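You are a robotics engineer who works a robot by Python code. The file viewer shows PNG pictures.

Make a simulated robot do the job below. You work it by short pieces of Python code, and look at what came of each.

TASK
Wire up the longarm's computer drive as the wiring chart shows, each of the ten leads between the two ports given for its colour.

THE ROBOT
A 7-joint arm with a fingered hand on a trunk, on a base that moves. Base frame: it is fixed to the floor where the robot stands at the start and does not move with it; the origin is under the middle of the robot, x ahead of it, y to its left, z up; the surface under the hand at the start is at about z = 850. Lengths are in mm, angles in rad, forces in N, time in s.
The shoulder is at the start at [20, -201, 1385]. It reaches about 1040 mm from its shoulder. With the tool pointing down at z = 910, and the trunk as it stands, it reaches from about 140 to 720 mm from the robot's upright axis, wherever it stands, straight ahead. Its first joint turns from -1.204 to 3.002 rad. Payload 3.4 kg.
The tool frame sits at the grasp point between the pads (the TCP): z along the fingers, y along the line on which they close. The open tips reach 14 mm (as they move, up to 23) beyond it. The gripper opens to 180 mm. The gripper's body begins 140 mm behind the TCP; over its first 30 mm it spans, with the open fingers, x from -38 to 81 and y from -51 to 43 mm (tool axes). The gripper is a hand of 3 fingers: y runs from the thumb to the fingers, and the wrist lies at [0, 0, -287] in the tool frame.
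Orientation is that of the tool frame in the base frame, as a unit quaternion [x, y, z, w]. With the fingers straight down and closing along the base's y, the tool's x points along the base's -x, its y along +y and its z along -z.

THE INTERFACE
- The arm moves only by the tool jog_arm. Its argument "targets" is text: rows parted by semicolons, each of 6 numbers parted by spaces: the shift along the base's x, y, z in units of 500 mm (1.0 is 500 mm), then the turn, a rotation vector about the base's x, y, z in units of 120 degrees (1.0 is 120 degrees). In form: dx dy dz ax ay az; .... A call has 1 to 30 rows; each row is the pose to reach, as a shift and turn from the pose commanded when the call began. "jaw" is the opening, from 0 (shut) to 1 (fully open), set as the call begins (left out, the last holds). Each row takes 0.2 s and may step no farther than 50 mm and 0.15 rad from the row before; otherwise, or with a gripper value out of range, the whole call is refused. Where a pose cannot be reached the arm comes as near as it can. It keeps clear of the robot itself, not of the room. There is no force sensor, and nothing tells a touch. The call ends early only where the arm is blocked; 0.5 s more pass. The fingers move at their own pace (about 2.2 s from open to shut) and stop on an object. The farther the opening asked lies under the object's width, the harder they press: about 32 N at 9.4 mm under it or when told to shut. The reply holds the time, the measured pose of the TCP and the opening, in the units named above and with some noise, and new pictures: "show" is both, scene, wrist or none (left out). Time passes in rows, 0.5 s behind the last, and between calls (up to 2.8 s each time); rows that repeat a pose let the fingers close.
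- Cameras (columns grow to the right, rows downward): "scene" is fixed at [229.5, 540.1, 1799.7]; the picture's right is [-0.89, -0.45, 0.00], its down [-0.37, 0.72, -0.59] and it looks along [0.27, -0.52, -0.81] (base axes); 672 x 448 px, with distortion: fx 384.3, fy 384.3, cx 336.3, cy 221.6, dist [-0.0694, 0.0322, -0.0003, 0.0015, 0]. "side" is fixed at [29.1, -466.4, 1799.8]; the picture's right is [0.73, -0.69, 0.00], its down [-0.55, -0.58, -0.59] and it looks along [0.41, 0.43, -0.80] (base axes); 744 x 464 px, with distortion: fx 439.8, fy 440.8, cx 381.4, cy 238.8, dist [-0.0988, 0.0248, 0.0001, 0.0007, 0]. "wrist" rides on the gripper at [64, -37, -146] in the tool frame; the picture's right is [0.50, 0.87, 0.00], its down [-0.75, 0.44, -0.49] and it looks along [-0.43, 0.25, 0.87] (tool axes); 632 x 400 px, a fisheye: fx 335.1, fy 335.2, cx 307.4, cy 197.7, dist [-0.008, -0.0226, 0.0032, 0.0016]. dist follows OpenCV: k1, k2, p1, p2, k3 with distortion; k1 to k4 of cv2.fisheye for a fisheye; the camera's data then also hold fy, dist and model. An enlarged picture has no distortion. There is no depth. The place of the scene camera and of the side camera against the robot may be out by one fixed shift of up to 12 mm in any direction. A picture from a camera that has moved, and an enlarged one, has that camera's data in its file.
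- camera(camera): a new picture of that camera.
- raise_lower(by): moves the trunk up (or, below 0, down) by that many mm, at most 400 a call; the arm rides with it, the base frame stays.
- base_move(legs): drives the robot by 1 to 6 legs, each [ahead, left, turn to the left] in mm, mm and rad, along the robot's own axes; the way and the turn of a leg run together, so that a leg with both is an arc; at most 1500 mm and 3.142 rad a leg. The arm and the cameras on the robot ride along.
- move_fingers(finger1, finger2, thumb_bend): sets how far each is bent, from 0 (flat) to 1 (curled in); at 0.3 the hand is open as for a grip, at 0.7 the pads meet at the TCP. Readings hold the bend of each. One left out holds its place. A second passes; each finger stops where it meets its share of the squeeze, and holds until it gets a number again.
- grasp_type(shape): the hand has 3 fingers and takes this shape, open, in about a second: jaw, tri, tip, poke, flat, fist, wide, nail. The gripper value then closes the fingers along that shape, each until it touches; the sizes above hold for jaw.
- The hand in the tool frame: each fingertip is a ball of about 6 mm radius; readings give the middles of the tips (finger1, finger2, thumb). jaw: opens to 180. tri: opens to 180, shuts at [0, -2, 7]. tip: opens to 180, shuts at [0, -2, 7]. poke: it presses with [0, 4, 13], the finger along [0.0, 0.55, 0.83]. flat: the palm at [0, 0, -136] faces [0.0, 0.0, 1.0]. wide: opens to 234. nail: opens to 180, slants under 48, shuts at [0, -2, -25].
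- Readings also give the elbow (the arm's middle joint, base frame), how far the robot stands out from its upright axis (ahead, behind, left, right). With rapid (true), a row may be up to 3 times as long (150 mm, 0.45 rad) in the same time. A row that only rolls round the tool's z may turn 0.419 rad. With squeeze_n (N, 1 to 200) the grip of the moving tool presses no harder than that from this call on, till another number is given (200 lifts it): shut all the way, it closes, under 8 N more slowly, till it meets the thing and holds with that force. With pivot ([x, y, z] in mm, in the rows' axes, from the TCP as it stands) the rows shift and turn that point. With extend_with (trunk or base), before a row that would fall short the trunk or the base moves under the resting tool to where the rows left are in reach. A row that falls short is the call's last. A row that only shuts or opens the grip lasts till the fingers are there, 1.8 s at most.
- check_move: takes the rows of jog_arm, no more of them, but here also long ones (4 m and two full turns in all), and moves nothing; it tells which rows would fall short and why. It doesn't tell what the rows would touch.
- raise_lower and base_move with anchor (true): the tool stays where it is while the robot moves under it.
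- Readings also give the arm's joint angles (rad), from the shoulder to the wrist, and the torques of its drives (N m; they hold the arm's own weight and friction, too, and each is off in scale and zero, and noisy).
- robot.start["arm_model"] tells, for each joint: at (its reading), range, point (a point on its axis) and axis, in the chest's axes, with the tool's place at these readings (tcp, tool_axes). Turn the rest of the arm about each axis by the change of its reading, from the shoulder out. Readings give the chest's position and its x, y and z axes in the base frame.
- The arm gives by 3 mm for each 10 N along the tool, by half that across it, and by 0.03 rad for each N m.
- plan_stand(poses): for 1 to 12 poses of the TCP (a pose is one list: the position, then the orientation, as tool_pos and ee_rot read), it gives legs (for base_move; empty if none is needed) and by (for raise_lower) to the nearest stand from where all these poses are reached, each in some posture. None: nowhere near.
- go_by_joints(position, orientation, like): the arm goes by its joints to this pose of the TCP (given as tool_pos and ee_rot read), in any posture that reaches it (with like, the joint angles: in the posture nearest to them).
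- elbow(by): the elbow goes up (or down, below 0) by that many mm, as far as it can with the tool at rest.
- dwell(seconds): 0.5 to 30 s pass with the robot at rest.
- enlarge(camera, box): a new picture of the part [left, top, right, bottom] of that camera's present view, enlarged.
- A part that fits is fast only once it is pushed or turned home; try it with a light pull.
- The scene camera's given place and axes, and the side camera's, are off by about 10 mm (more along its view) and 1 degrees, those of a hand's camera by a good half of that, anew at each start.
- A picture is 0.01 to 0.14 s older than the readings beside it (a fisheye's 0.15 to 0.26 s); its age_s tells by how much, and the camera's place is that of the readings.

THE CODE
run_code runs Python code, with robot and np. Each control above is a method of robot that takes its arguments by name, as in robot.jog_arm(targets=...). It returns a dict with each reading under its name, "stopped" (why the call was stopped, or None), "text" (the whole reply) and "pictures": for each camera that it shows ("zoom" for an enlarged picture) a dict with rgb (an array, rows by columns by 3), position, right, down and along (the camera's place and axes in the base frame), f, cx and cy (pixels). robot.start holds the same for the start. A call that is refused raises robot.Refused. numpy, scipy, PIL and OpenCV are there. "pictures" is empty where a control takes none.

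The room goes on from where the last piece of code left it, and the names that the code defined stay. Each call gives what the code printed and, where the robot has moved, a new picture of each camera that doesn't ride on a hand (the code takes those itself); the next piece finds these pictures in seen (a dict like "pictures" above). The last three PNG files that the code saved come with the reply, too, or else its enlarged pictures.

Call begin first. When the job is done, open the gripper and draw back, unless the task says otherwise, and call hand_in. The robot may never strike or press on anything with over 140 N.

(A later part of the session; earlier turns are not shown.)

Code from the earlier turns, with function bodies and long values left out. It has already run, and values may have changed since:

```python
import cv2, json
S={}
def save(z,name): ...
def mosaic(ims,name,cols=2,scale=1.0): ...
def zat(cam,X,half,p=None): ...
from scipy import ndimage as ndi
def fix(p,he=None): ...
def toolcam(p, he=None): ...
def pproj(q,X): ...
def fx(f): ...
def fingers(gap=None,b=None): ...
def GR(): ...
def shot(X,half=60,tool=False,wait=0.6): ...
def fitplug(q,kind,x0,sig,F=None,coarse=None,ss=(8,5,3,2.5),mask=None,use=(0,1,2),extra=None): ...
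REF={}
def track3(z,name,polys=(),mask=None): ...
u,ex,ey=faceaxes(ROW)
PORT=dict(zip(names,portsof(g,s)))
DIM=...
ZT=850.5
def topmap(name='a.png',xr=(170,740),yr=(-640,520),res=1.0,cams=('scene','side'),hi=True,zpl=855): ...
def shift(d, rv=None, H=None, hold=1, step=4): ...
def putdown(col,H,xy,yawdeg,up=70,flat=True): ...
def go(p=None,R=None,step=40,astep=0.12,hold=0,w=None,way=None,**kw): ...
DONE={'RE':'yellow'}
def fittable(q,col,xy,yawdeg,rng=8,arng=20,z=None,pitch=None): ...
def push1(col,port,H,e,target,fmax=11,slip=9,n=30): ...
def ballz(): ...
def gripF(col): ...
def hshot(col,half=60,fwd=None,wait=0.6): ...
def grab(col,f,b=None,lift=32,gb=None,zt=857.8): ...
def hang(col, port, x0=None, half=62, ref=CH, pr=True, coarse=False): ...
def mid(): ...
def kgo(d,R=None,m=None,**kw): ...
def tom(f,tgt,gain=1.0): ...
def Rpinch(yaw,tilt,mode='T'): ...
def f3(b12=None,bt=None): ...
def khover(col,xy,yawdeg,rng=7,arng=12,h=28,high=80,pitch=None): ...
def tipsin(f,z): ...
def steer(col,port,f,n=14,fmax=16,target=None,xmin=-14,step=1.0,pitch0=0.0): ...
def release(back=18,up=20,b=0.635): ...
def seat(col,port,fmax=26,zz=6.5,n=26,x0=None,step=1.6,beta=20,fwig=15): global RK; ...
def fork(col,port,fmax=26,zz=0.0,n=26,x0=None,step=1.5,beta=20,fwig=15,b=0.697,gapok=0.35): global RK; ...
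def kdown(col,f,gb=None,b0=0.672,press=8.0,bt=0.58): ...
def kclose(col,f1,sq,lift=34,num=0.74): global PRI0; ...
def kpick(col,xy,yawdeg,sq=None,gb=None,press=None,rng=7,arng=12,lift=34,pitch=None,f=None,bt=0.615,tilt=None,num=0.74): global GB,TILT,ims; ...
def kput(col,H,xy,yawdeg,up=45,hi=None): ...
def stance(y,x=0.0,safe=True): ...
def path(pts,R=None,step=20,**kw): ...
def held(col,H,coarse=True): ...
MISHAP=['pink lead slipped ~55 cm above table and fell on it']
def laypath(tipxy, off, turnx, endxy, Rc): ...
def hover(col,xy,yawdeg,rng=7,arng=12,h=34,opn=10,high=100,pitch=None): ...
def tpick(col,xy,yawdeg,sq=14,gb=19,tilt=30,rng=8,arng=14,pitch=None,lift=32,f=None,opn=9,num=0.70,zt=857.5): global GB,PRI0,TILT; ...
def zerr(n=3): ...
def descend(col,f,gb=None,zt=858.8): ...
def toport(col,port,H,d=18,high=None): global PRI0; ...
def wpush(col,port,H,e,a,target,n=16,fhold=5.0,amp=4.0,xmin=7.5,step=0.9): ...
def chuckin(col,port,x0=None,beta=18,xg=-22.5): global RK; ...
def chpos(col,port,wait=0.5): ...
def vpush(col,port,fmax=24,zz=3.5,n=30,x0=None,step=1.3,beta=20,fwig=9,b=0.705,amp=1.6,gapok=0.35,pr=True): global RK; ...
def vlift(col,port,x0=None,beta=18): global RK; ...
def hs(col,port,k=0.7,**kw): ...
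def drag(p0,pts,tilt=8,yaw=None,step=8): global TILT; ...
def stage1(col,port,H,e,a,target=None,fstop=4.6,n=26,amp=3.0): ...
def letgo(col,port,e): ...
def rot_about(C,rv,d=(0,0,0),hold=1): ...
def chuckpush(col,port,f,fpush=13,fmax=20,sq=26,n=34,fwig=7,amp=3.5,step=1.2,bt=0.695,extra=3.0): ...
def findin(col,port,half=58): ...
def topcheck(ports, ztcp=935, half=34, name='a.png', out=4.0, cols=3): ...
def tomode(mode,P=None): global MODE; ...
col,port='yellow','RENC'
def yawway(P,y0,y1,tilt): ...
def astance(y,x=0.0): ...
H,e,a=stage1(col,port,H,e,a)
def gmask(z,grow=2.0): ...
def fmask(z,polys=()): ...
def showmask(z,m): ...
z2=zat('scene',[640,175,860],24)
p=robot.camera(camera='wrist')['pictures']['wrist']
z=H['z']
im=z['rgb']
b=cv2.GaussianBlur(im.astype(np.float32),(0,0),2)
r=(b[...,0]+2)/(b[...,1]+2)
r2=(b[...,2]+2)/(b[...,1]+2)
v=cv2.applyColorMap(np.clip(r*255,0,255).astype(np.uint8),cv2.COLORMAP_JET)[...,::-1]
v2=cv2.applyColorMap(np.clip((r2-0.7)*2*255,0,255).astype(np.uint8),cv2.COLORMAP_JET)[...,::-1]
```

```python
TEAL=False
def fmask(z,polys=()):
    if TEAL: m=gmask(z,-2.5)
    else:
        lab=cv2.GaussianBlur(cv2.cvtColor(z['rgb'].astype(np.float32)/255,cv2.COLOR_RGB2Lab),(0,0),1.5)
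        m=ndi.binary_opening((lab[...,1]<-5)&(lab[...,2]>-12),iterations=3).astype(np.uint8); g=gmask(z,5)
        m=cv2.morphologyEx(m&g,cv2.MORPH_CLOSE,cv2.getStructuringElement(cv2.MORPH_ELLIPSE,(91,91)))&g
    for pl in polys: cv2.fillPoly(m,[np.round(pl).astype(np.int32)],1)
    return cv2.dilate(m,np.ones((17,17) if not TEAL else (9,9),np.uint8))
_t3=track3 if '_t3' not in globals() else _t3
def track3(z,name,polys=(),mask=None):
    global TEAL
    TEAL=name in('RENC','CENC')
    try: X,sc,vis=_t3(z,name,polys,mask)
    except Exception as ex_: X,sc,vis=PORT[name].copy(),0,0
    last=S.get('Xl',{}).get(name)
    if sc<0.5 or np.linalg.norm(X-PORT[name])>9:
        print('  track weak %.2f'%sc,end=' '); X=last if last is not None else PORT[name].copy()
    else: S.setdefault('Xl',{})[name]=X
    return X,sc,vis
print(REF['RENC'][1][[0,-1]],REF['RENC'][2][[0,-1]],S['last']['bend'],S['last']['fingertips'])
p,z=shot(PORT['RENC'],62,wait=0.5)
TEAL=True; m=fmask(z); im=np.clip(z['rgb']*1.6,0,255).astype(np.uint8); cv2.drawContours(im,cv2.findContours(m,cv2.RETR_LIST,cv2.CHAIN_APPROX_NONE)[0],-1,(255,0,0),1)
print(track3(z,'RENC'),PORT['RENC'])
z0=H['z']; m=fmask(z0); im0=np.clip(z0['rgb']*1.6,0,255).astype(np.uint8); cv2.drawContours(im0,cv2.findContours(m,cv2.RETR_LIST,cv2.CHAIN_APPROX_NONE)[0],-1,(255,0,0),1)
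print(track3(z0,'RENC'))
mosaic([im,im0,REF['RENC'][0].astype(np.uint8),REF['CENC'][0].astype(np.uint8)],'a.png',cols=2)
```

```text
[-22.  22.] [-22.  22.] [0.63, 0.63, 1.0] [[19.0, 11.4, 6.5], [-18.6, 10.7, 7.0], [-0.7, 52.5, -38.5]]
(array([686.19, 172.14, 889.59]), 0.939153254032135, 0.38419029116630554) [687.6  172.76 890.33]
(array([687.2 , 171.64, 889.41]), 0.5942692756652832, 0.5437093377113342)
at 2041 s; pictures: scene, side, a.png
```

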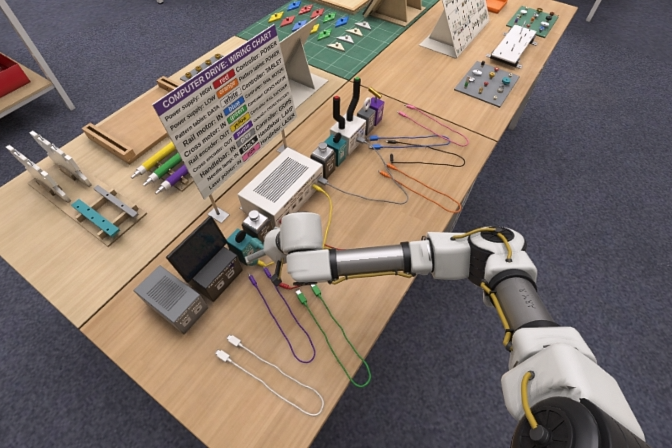

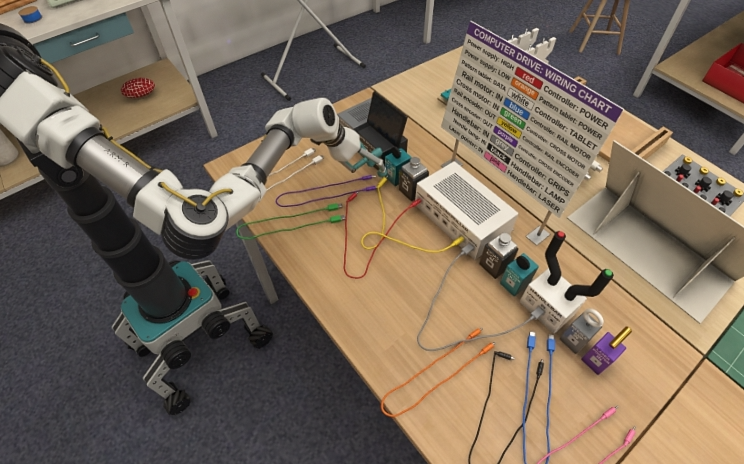

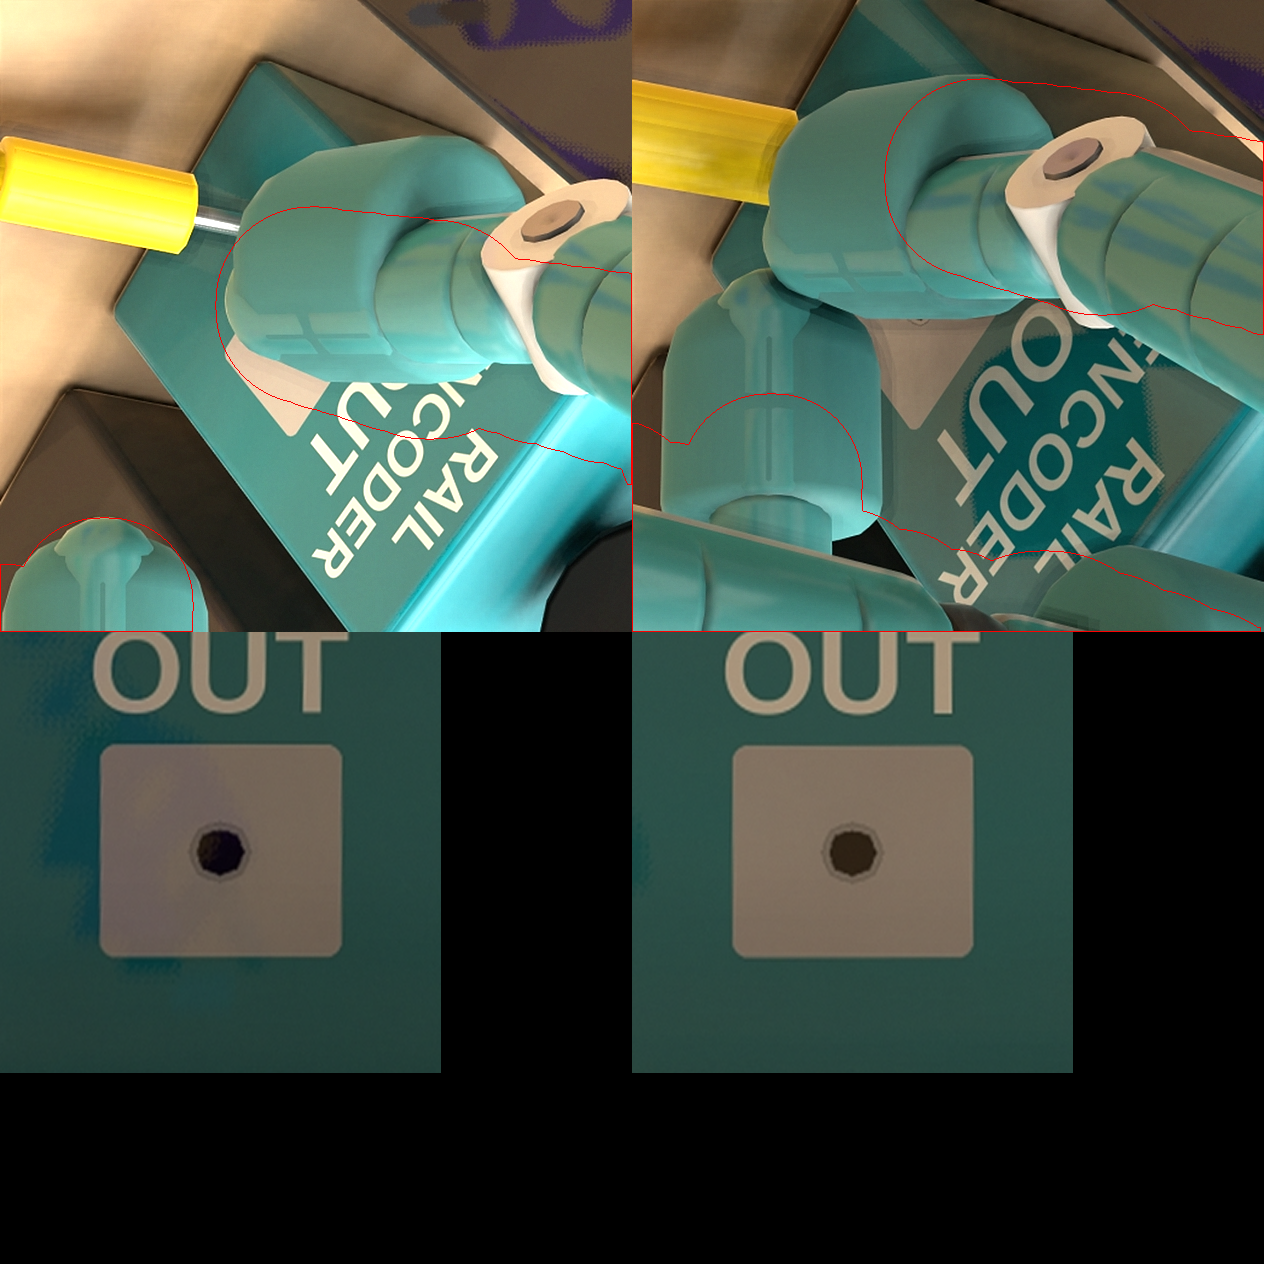

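```python
def gmask(z,grow=2.0):
    q=toolcam(z); m=np.zeros(z['rgb'].shape[:2],np.uint8); T=np.array(S['last']['fingertips']); B=S['last']['bend']
    for k,(t,an) in enumerate(zip(T,np.radians([30,150,270]))):
        rh=np.array([np.cos(an),np.sin(an),0]); 
        if B[k]>0.85: pts=[(t+np.array([0,-s,-0.15*s]),13 if s<28 else 10) for s in np.arange(0,100,5.)]
        else:
            th=np.radians(np.interp(B[k],[0.3,0.5,0.7],[8,20,34])); d=np.cos(th)*np.array([0,0,1.])-np.sin(th)*rh; n=np.cos(th)*rh+np.sin(th)*np.array([0,0,1.])
            pts=[(t,7)]+[(t-d*s+2.8*n,12 if s<26 else 9.5) for s in np.arange(6,62,4.)]+[(t-d*60+2.8*n-np.array([0,0,s]),11) for s in np.arange(0,60,6.)]
        for c,r in pts:
            v=c-q['position']; dz=v@q['along']
            if dz<25: continue
            uv=pproj(q,c[None])[0]
            if np.abs(uv).max()<5000: cv2.circle(m,(int(uv[0]),int(uv[1])),int(q['f']*(r+grow)/dz),1,-1)
    return m
TEAL=True; m=fmask(z); im=np.clip(z['rgb']*1.6,0,255).astype(np.uint8); cv2.drawContours(im,cv2.findContours(m,cv2.RETR_LIST,cv2.CHAIN_APPROX_NONE)[0],-1,(255,0,0),1)
fingers(b=0.55); go(S['p']+[-15,0,10],hold=1)
p,z=shot([668,172,866],64); q=fix(z); best=None
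for pit in (-10,-18,-26,-34):
    zz=ZT+4+36*np.sin(np.radians(-pit)); f=fittable(q,'yellow',(673,172),-3,rng=8,arng=12,z=max(zz,ZT+6),pitch=[pit]); f=fitplug(q,'jack',f['x'],[20,20,4,1,.3,.005],ss=(6,4,2.5)); print(pit,fx(f))
    if best is None or f['good']>best['good']: best=f
mosaic([im,best['im']],'a.png',cols=2)
```

```text
-10 [677.21 175.04 864.5 ] ypr [-0.73 -1.45 -0.01] good 0.68 rms 0.45
-18 [677.88 177.25 869.44] ypr [  6.12 -16.11  -0.01] good 0.80 rms 0.35
-26 [677.02 177.7  870.38] ypr [  6.18 -16.21   0.01] good 0.83 rms 0.42
-34 [676.4  178.09 871.21] ypr [  6.66 -17.15   0.01] good 0.85 rms 0.46
at 2044 s; pictures: scene, side, a.png
```

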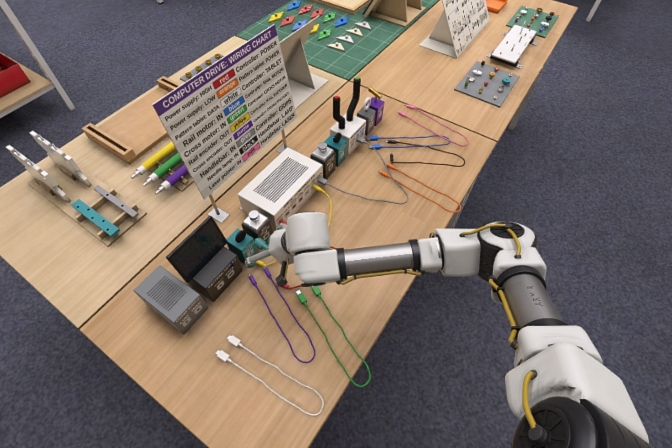

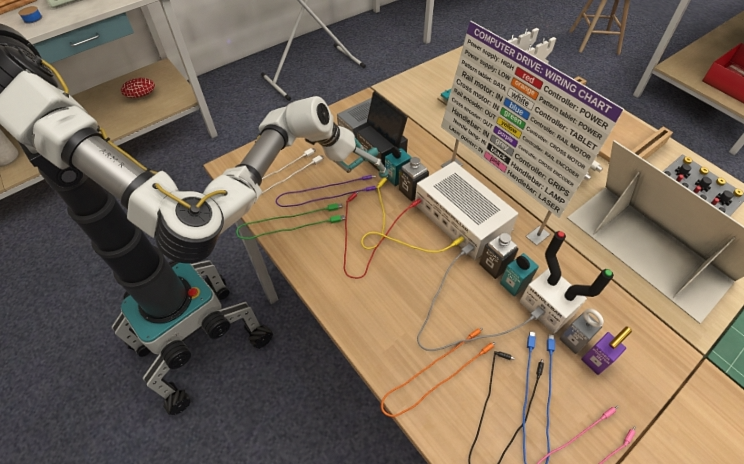

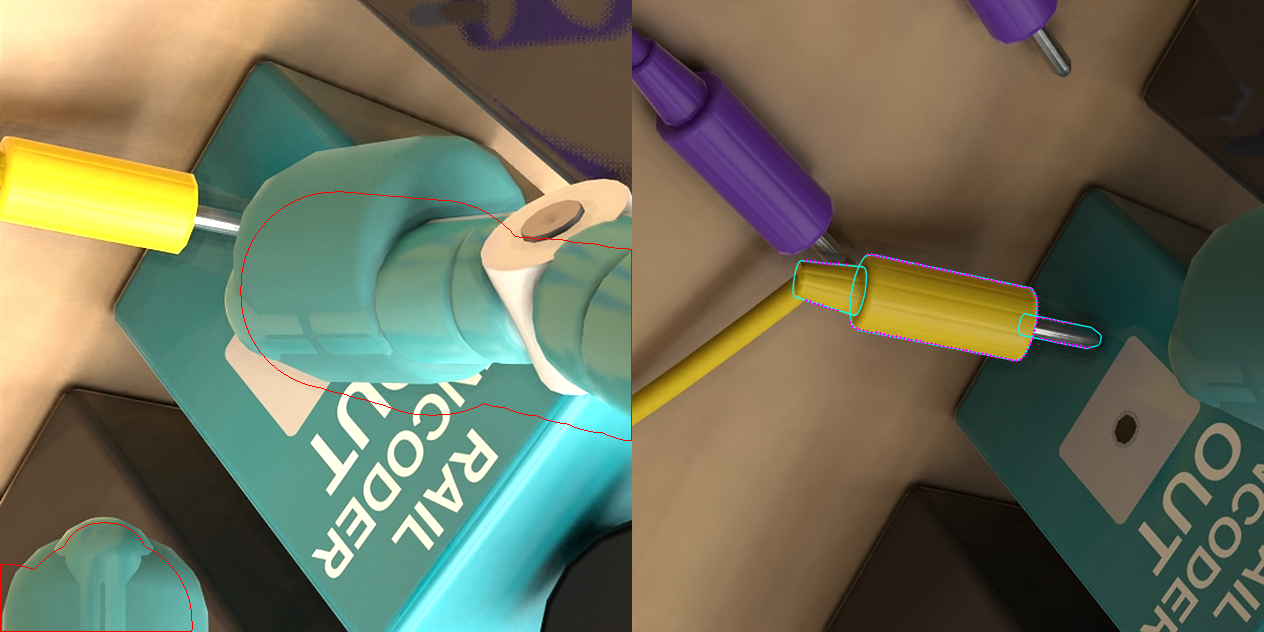

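```python
col,port='yellow','RENC'
f=best; f['pitch']=[-17]; f['full']=p
H=tpick(col,f['o'][:2],6.6,f=f,gb=17,zt=859.3,lift=20)
```

```text
zerr [-0.1 -0.3  0.4]
down [673.07 177.88 871.2 ] ypr [-0.26 -0.02  0.  ] good 0.36 rms 0.29 [[-13.5, 14.6, -2.4], [-8.6, -19.5, -0.8]] [0.1 0.5 0.1]
closed [[8.8, 5.9, 9.3], [-9.0, 5.0, 9.4]] [0.4 0.7 0.3]
held [14.54  0.58 -2.39] ypr [ 1.19 -8.92 -0.  ] good 0.62 rms 0.36 [ 0.3 -4.7] [[8.8, 5.9, 9.3], [-9.0, 5.0, 9.4]] [0.68, 0.68]
at 2057 s; pictures: scene, side, a.png
```

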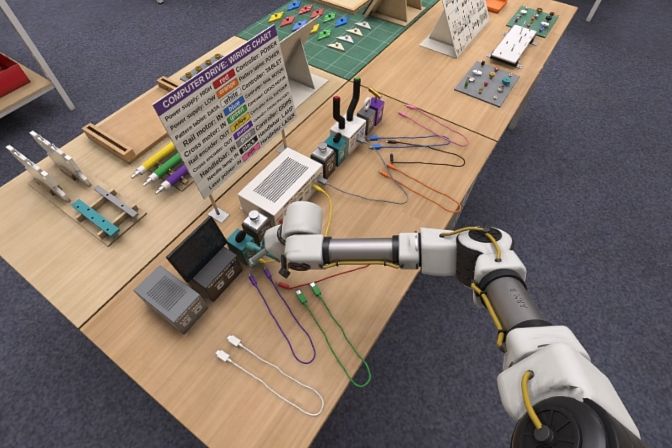

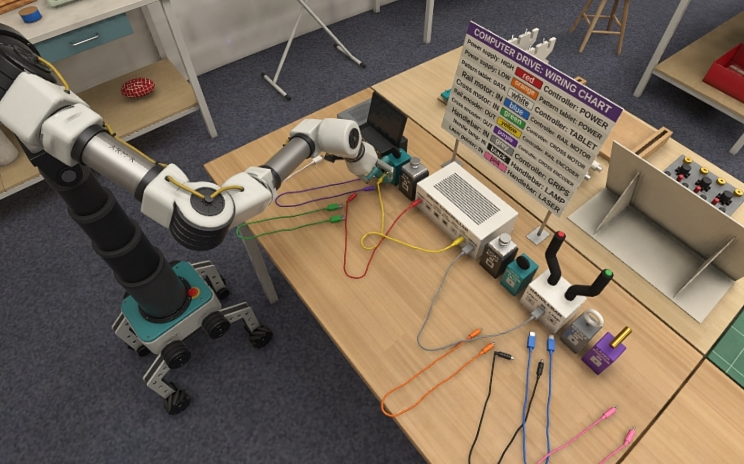

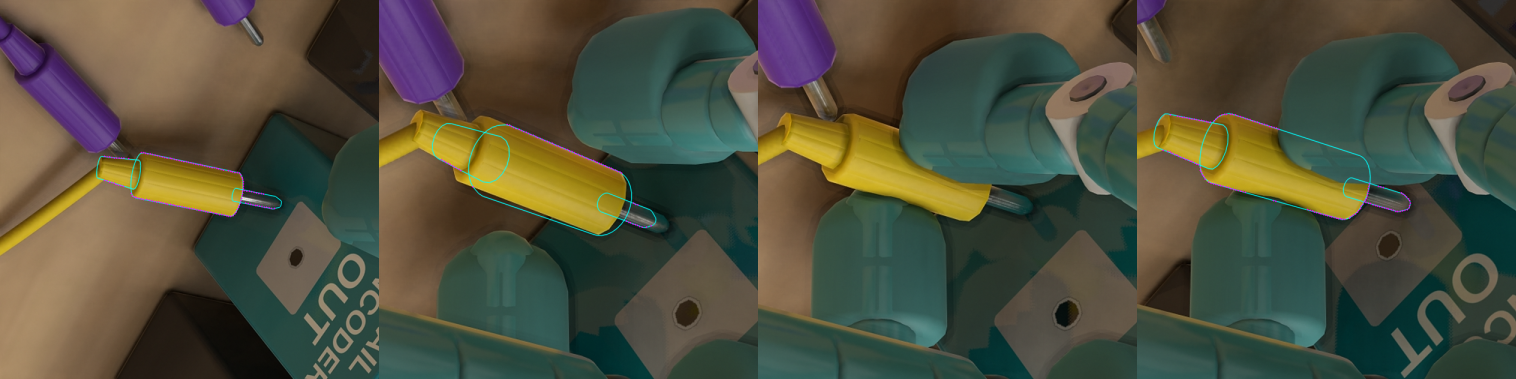

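```python
go(S['p']-25*u,step=10)
putdown(col,H,(622,112),-6,up=50)
f=hover(col,(622,112),-6,rng=10,arng=20)
mosaic([f['im'],f['full']['rgb']],'a.png')
```

```text
hover [625.12 120.87 856.45] ypr [-27.99  -0.     0.  ] good 0.19 rms 0.44 sync [0.17 0.08 0.12] elbow [99.5, 89.8, 1235.5]
at 2070 s; pictures: scene, side, a.png
```

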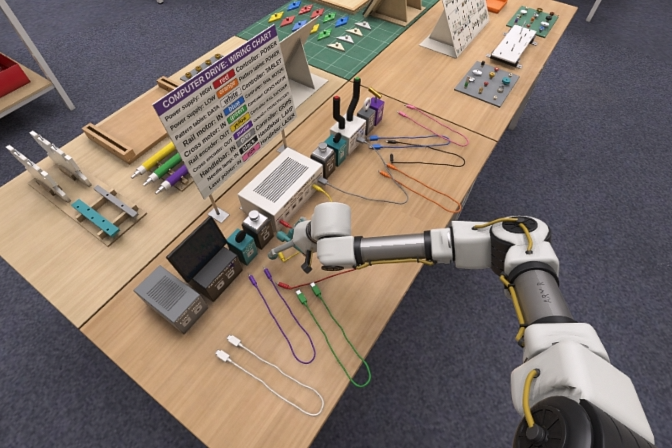

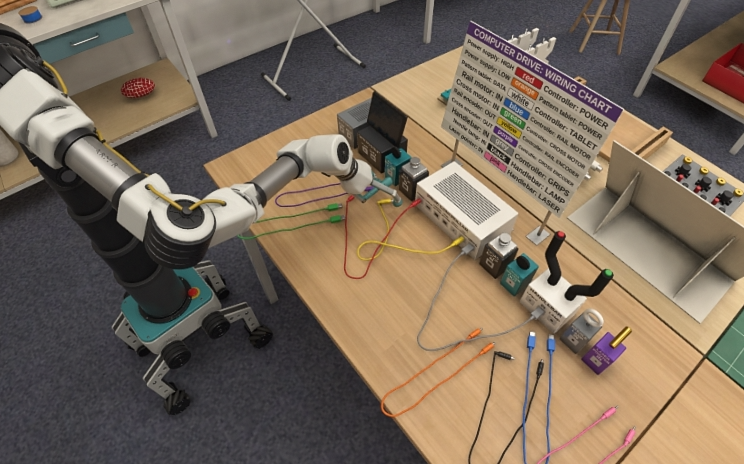

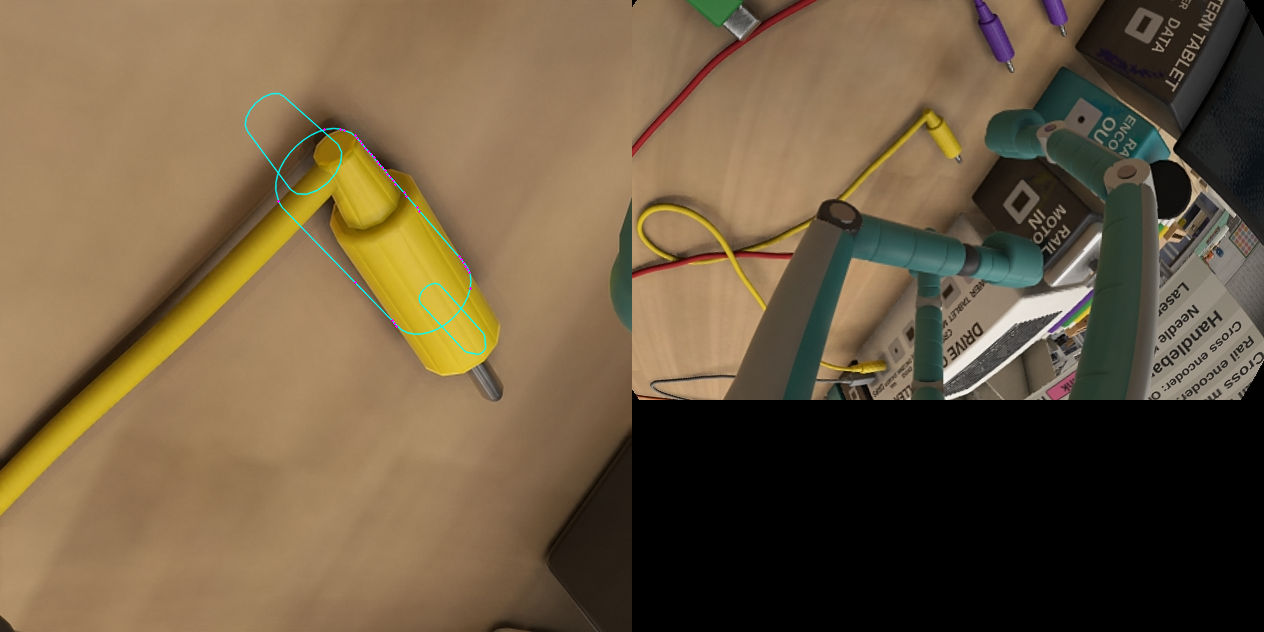

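```python
def findplug(col,xy,yaws,rng=14,half=64):
    p,z=shot([xy[0],xy[1],ZT+6],half,wait=0.3); q=fix(z)
    return max([fittable(q,col,xy,y,rng=rng,arng=12) for y in yaws],key=lambda f:f['good'])
f=findplug(col,(628,112),(-30,-55)); print(fx(f))
H=tpick(col,f['o'][:2],np.degrees(f['x'][3]),zt=859.3,gb=21)
```

```text
Traceback (most recent call last):
  File "code177", line 4, in <module>
    f=findplug(col,(628,112),(-30,-55)); print(fx(f))
  File "code177", line 2, in findplug
    p,z=shot([xy[0],xy[1],ZT+6],half,wait=0.3); q=fix(z)
        ~~~~^^^^^^^^^^^^^^^^^^^^^^^^^^^^^^^^^^
  File "code19", line 13, in shot
    if wait: upd(robot.dwell(seconds=wait))
                 ~~~~~~~~~~~^^^^^^^^^^^^^^
Refused: 0.3 is not a number from 0.5 to 30
at 2070 s; pictures: none, as the robot has not moved
```

```python
def findplug(col,xy,yaws,rng=14,half=64):
    p,z=shot([xy[0],xy[1],ZT+6],half,wait=0.5); q=fix(z)
    return max([fittable(q,col,xy,y,rng=rng,arng=12) for y in yaws],key=lambda f:f['good'])
f=findplug(col,(628,112),(-30,-55)); print(fx(f))
H=tpick(col,f['o'][:2],np.degrees(f['x'][3]),zt=859.3,gb=21)
```

```text
[633.01 115.14 856.45] ypr [-34.77  -0.05   0.01] good 0.87 rms 0.51
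hover [633.24 116.49 856.44] ypr [-34.58  -0.     0.01] good 0.88 rms 0.53 sync [-0.52  0.65 -0.24] elbow [137.7, 126.7, 1182.4]
zerr [0.5 0.1 0.5]
down [633.09 115.13 856.46] ypr [-34.71  -0.11  -0.01] good 0.87 rms 0.55 [[-18.6, 19.3, 6.1], [-18.7, -15.3, 4.4]] [-0.4  0.4  0.5]
closed [[11.0, 5.9, 10.0], [-9.5, 4.7, 9.7]] [-0.1  0.3 -2.5]
held [19.19 -2.04 -4.76] ypr [-7.65  0.02  0.  ] good 0.53 rms 0.47 [ 0.5 -4.7] [[11.0, 5.9, 10.0], [-9.5, 4.7, 9.7]] [0.67, 0.68]
at 2090 s; pictures: scene, side, a.png
```

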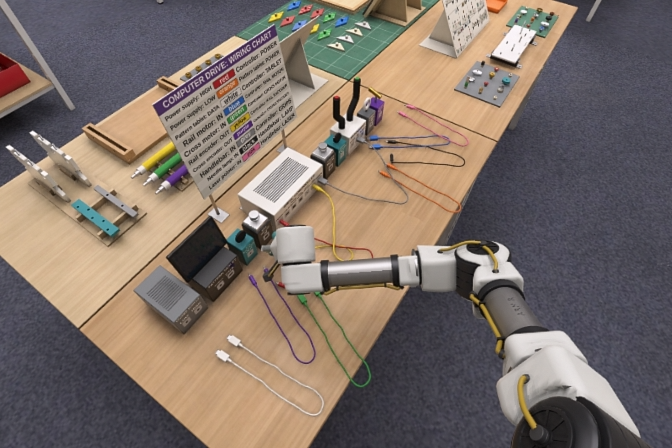

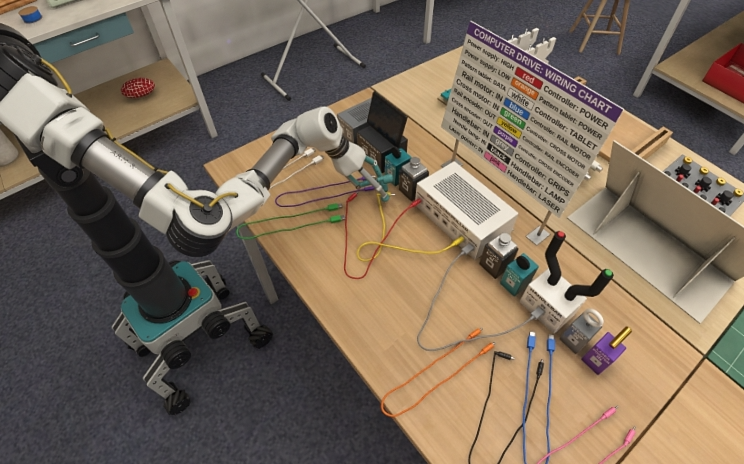

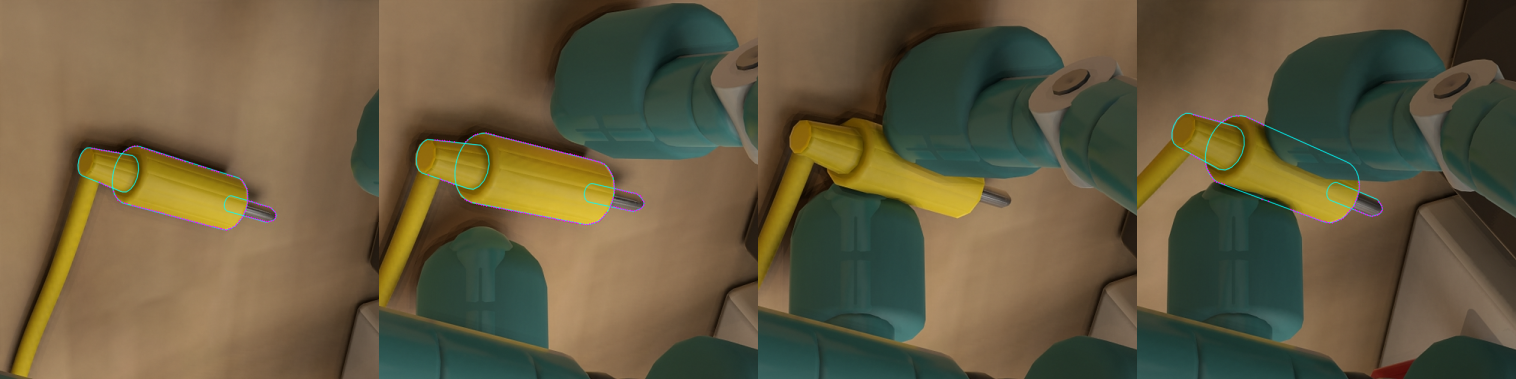

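```python
H,e,a=toport(col,port,H)
TEAL=True; m=fmask(H['z'],H['polys']); im=H['im'].copy(); cv2.drawContours(im,cv2.findContours(m,cv2.RETR_LIST,cv2.CHAIN_APPROX_NONE)[0],-1,(255,0,0),1); save(np.clip(im*1.4,0,255).astype(np.uint8),'a.png')
```

```text
e [-17.61  -0.78   0.18] ang [-0.7 -0.3 -0. ] hand 19.5 [ 0.4 -5.3] [-8.3 -0.4] g 0.58 ncc 0.94 F [ 0.1 -0.2 -0.1]
e [-10.11   0.21  -0.21] ang [-0.7 -0.4  0. ] hand 19.4 [ 0.4 -5.3] [-8.2 -0.5] g 0.61 ncc 0.94 F [ 0.4  0.2 -0.2]
e [-5.17  0.03  0.17] ang [-0.7 -0.3  0.1] hand 19.4 [ 0.4 -5.3] [-8.2 -0.5] g 0.61 ncc 0.93 F [-0.1  0.1  0.5]
e [-2.85 -0.17 -0.42] ang [-0.7 -0.3  0.1] hand 19.4 [ 0.5 -5.3] [-8.3 -0.5] g 0.61 ncc 0.93 F [-0.2  0.2  0.3]
at 2102 s; pictures: scene, side, a.png
```

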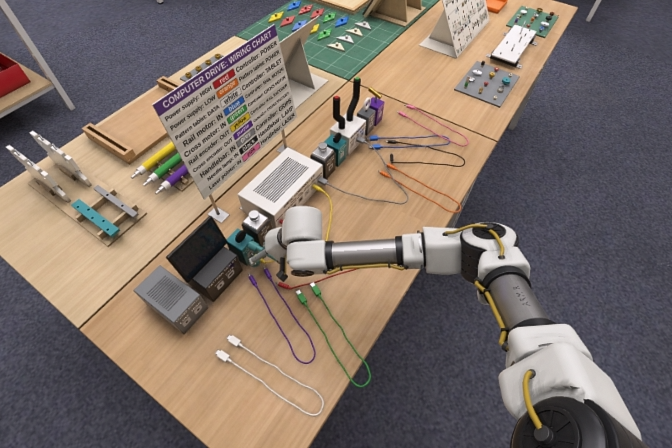

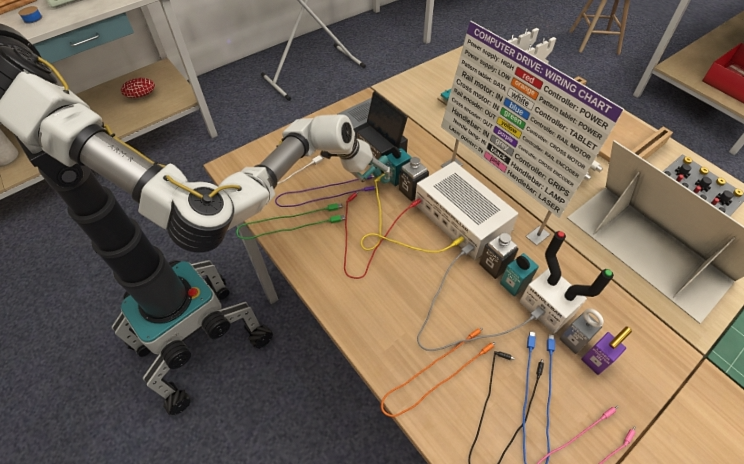

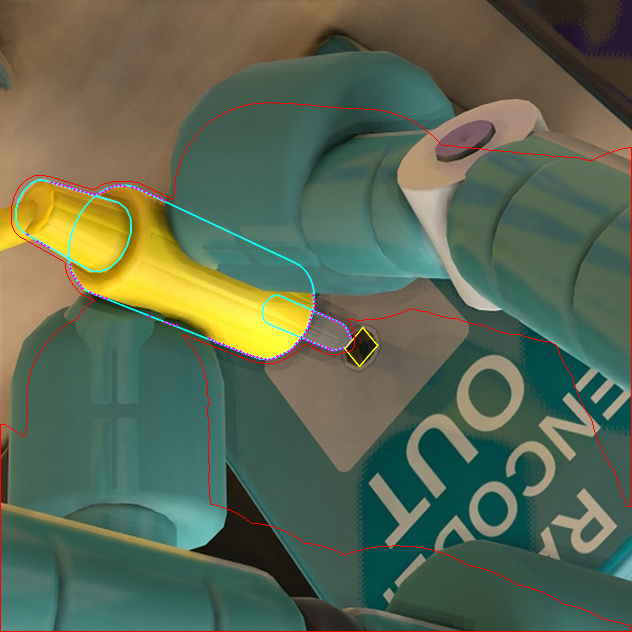

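```python
H,e,a=stage1(col,port,H,e,a)
```

```text
e [-1.65 -0.53  0.23] ang [-0.8 -0.3  0. ] hand 19.3 [ 0.5 -5.2] [-8.3 -0.4] g 0.60 ncc 0.94 F [ 0.5 -0.  -0.1]
e [-1.23 -0.7   0.49] ang [-0.7 -0.3  0.1] hand 19.3 [ 0.5 -5.2] [-8.3 -0.4] g 0.63 ncc 0.94 F [ 1.5 -0.1 -1.4]
e [0.45 0.4  0.36] ang [-0.5 -0.4  0.1] hand 19.3 [ 0.5 -5.2] [-8.1 -0.5] g 0.55 ncc 0.94 F [-0.1  0.2  0.2]
e [0.4  0.37 0.28] ang [-0.5 -0.4  0.1] hand 19.3 [ 0.5 -5.2] [-8.2 -0.6] g 0.56 ncc 0.94 F [0.2 0.1 0.2]
e [1.7  0.14 0.45] ang [-1.5 -0.3  0. ] hand 19.0 [ 0.5 -5.2] [-9.1 -0.4] g 0.56 ncc 0.93 F [ 0.8  0.1 -0.1]
e [2.12 0.21 0.61] ang [-0.  -1.7  0. ] hand 18.8 [ 0.6 -5.3] [-7.6 -1.8] g 0.56 ncc 0.93 F [ 1.4 -0.2  0.3]
e [2.29 0.29 0.75] ang [-0.8 -1.1  0.1] hand 18.0 [ 0.8 -5.4] [-8.5 -1.1] g 0.55 ncc 0.93 F [ 2.  -0.2  0.2]
e [2.71 0.2  0.58] ang [ 0.6 -1.9  0.2] hand 17.8 [ 0.9 -5.5] [-7.  -2.1] g 0.52 ncc 0.93 F [ 2.4 -0.5  0.1]
e [2.99 0.24 0.72] ang [-1.2 -2.1  0. ] hand 16.7 [ 1.  -5.6] [-8.7 -2.2] g 0.53 ncc 0.93 F [ 4.  -0.8 -0.9]
e [3.25 0.2  0.7 ] ang [ 1.7 -2.3  0.1] hand 16.6 [ 1.1 -5.7] [-5.9 -2.5] g 0.57 ncc 0.93 F [ 3.  -1.   0.8]
e [3.31 0.31 0.9 ] ang [-3.  -2.1  0.1] hand 15.1 [ 1.2 -5.5] [-10.6  -2.4] g 0.57 ncc 0.92 F [ 4.  -0.4 -0.3]
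e [3.83 0.16 0.74] ang [ 2.1 -1.6  0.1] hand 15.0 [ 1.5 -6.1] [-5.5 -1.8] g 0.56 ncc 0.92 F [ 4.5 -1.1  0.2]
e [5.78 0.32 0.92] ang [-1.6 -0.4  0.2] hand 15.0 [ 1.3 -5.7] [-9.3 -0.6] g 0.53 ncc 0.90 F [ 3.6 -0.5 -0.6]
e [6.3  0.24 0.78] ang [ 1.4 -0.7  0.2] hand 14.9 [ 1.5 -6. ] [-6.2 -0.9] g 0.54 ncc 0.89 F [ 4.5 -1.2  0. ]
e [6.31 0.24 0.93] ang [-1.8 -1.2 -0. ] hand 13.9 [ 1.4 -5.9] [-9.5 -1.3] g 0.58 ncc 0.89 F [ 4.4 -0.2  0.2]
e [6.58 0.23 0.88] ang [ 0.1 -2.2  0.2] hand 13.8 [ 1.8 -6.1] [-7.5 -2.5] g 0.54 ncc 0.89 F [ 5.4 -1.8 -0.6]
e [6.43 0.3  1.01] ang [-0.4 -1.6  0.1] hand 12.9 [ 1.8 -6.1] [-8.  -1.8] g 0.52 ncc 0.89 F [ 5.4 -1.  -0. ]
[[11.9, 4.8, 9.0], [-6.4, 0.3, 7.4]]
at 2121 s; pictures: scene, side, a.png
```

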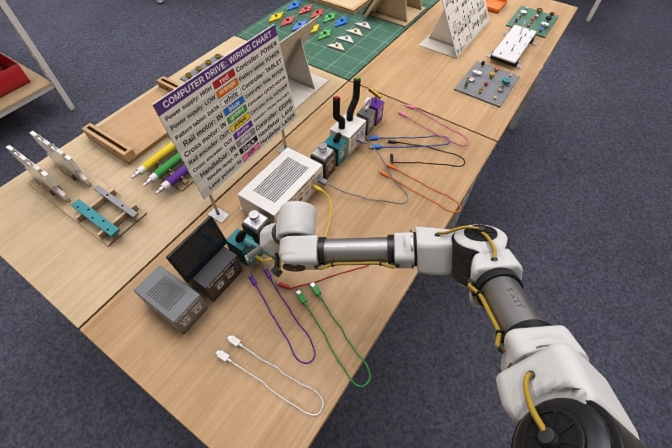

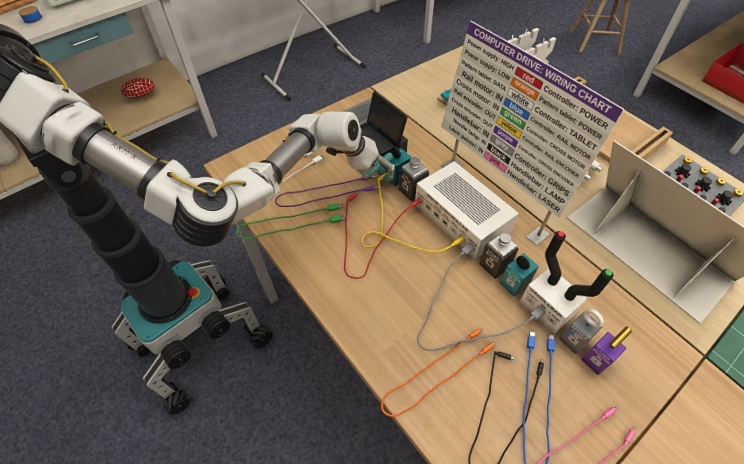

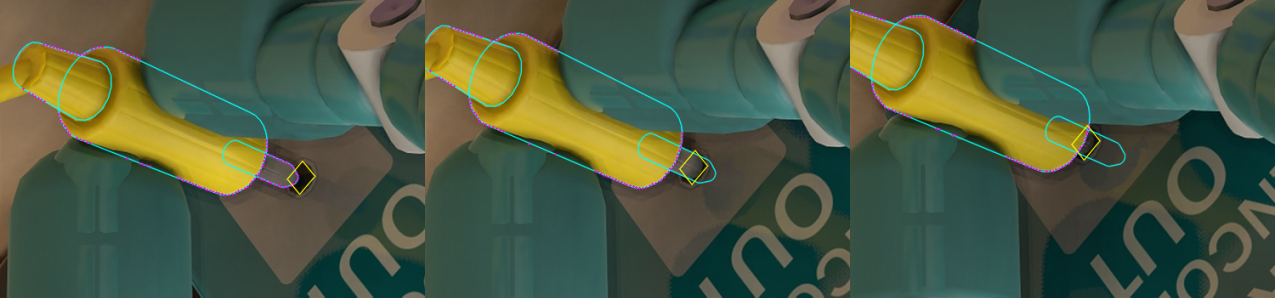

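```python
f=letgo(col,port,e)
assert f['good']>0.4 and f['depth']>3
f=chuckin(col,port); save(f['im'],'a.png')
```

```text
depth 7.7 ang [ 0.4 -0.8  0.4] tips [[-30.9, 18.8, 25.1], [-25.5, -19.4, 23.3], [-14.3, 1.0, 84.5]] g 0.76 ncc 0.85 F [ 0.2 -0.   0. ]
depth 7.9 ang [ 0.1 -0.9  0.5] tips [[-47.1, -18.9, 7.1], [-47.2, 20.8, 6.8], [-34.8, 0.7, 44.9]] g 0.95 ncc 0.89 F [-6.8 -6.1 -0.2]
depth 7.6 ang [ 1.  -2.2  0.9] tips [[-41.1, -18.7, -6.9], [-40.1, 21.2, -8.1], [-27.2, 1.2, 29.9]] g 0.91 ncc 0.85 F [-7.2 -6.3  0.1]
depth 7.4 ang [ 0.9 -2.   0.3] tips [[-26.3, -20.3, -11.2], [-25.2, 19.5, -11.7], [-12.5, -0.9, 26.1]] g 0.89 ncc 0.80 F [-5.8 -5.9  0.2]
depth 7.5 ang [ 0.9 -1.9 -0.2] tips [[-26.0, -19.9, -10.6], [-25.0, 19.9, -10.8], [-12.2, -0.7, 26.8]] g 0.88 ncc 0.80 F [-5.2 -5.7  0.1]
at 2149 s; pictures: scene, side, b.png, a.png
```

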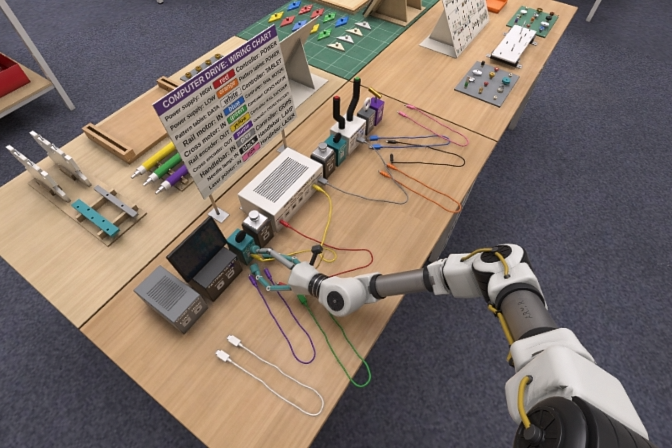

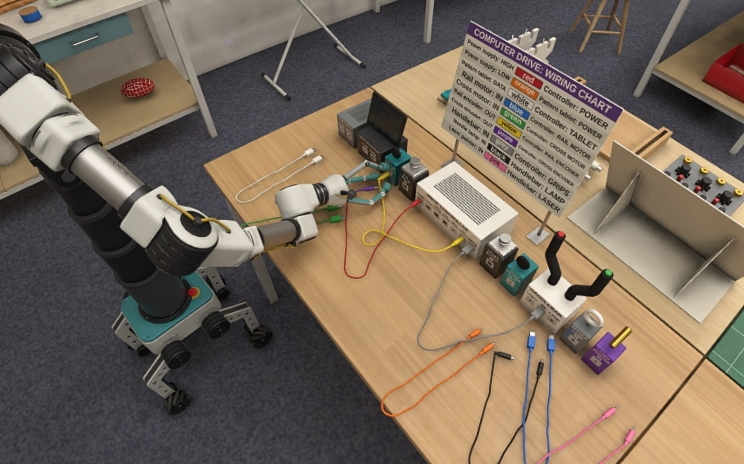

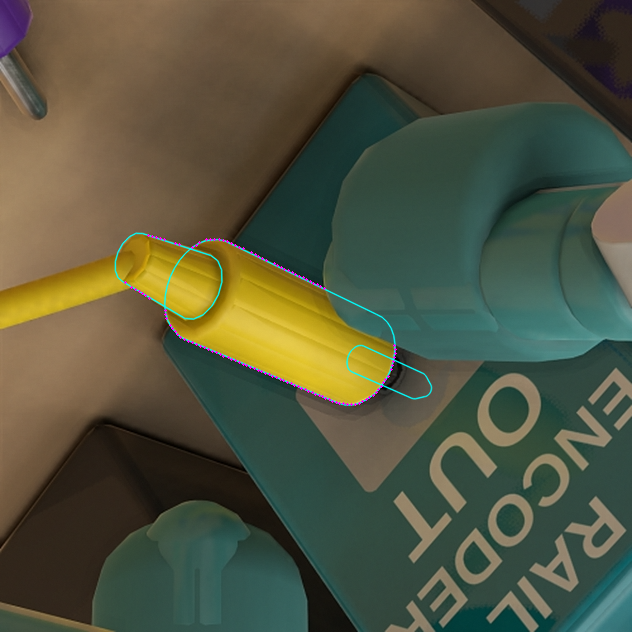

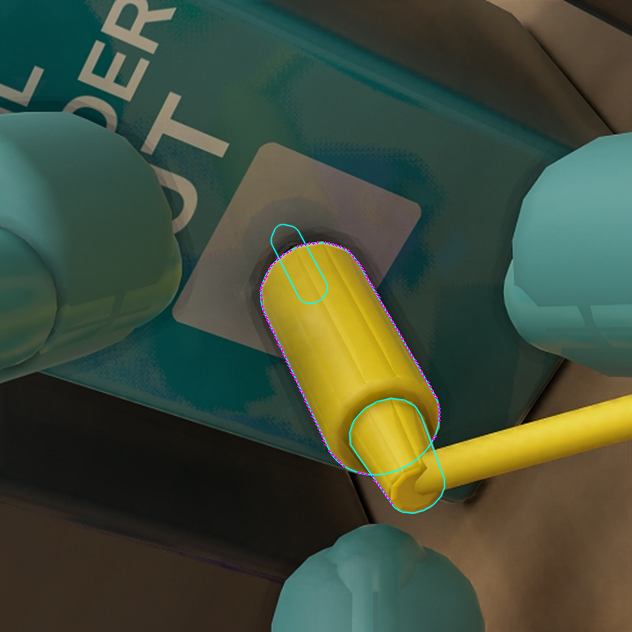

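```python
f=chuckpush(col,port,f,extra=0.8)
```

```text
grip [[7.9, 5.6, 4.9], [-8.3, 7.0, 5.2], [-0.1, -11.5, 7.8]] [-0.2  0.2 -2.6]
  track weak 0.46   track weak 0.48 gap0 6.2  [-0.1 -1.4 0.5|-2,-2] [0.3 -0.4 -0.3|1,-3] [0.7 -0.4 -0.1|3,-3] [0.1 0.5 0.7|5,-3] [1.7 -0.1 -1.1|7,-4] [2.1 0.0 -0.9|8,-4] [2.7 -0.2 0.4|10,-4] [3.0 1.9 0.6|9,-3] [4.7 0.5 0.7|11,-5] [4.5 -0.1 -0.3|13,-6] [4.9 -1.2 0.3|13,-6] [6.4 1.4 -0.1|8,-4] [7.9 -0.4 0.1|8,-4] [9.0 0.6 0.2|11,-6]
[[8.9, 6.6, 5.5], [-7.6, 7.1, 5.4], [-0.1, -9.5, 6.9]]
depth 13.5 ang [-0.1 -0.6 -0.4] tips [[-37.4, -18.5, -6.1], [-37.4, 19.8, -6.8], [-24.7, 0.9, 32.0]] g 0.91 ncc 0.81 F [-1.4  0.1  0.6]
GAP 0.2
at 2176 s; pictures: scene, side, a.png
```

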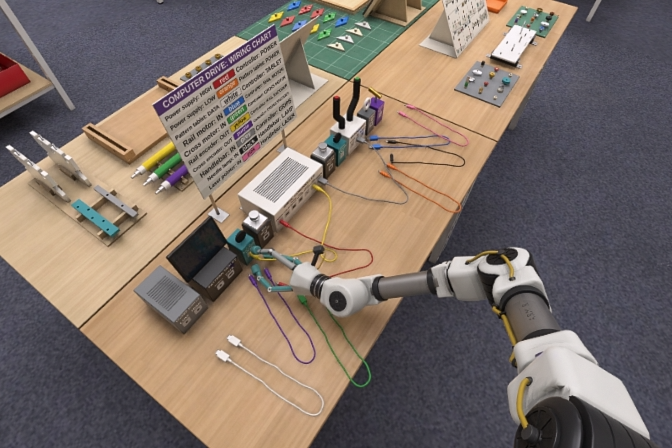

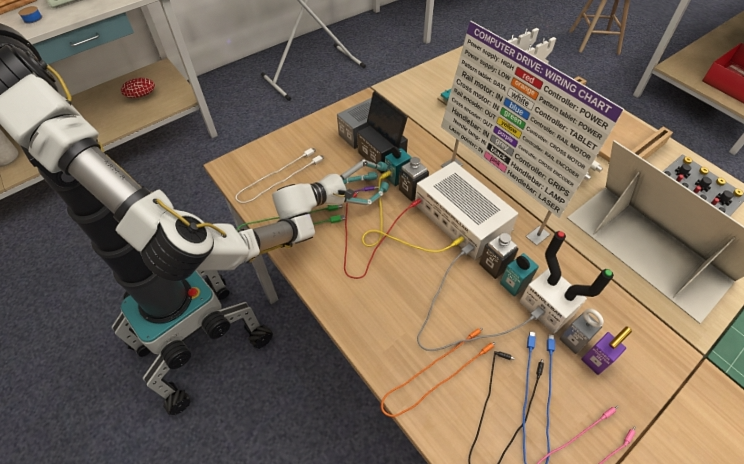

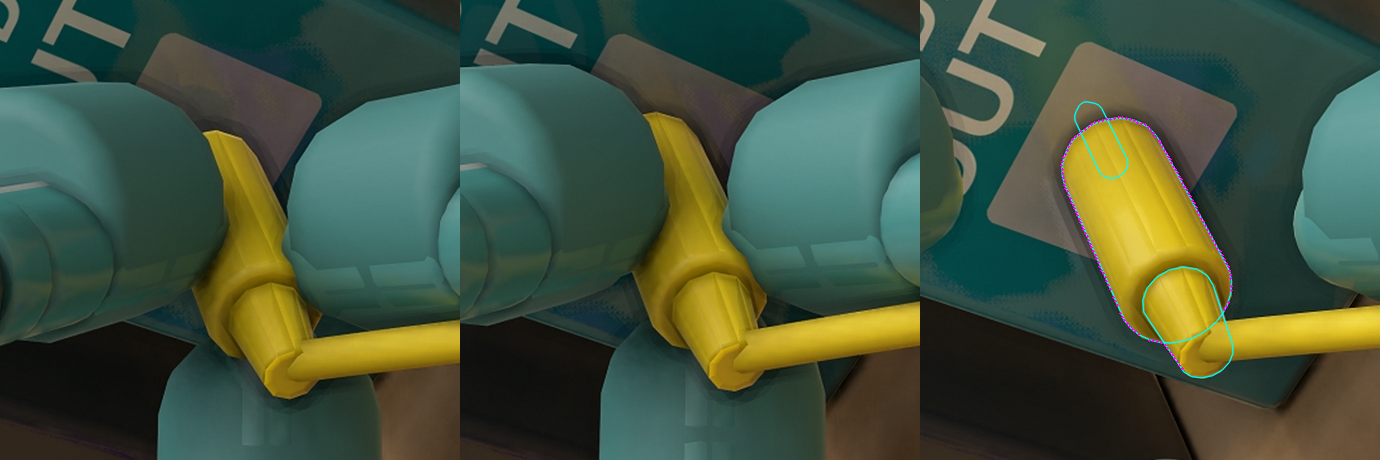

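```python
f=vpush(col,port,fmax=17,zz=4)
DONE[port]=col
topcheck(['RENC'],name='b.png')
```

```text
depth 13.6 ang [-0.1 -0.8 -0.3] tips [[-44.4, -19.8, 7.2], [-44.4, 18.5, 6.4], [-30.3, -0.7, 45.7]] g 0.93 ncc 0.88 F [-2.   0.2  0.9]
 [d12.7 a2,1 m-38.2,0.6,5.3 F1,-0 g0.6] [d12.8 a1,-0 m-37.9,0.4,4.7 F2,-1 g0.6] [d11.8 a6,5 m-35.5,0.4,3.1 F0,1 g0.6] [d11.5 a7,7 m-35.4,-0.0,3.7 F3,1 g0.6] [d12.0 a5,5 m-35.3,0.6,3.3 F7,-0 g0.6] [d12.6 a2,0 m-35.4,-0.2,4.1 F10,-1 g0.6] [d12.1 a4,3 m-35.5,0.2,4.1 F11,-2 g0.5] [d12.2 a5,4 m-35.2,0.1,3.3 F14,-1 g0.6] [d12.6 a3,1 m-36.1,-0.1,4.2 F19,-2 g0.6]
[[6.4, 3.2, 8.8], [-6.7, 3.0, 9.0]]
depth 13.3 ang [-0.7 -1.4  0.1] tips [[-48.5, -19.9, 7.5], [-49.7, 18.4, 7.7], [-34.1, -0.1, 46.2]] g 0.92 ncc 0.86 F [-0.9 -1.1  2.4]
GAP 0.3
at 2210 s; pictures: scene, side, a.png, b.png
```

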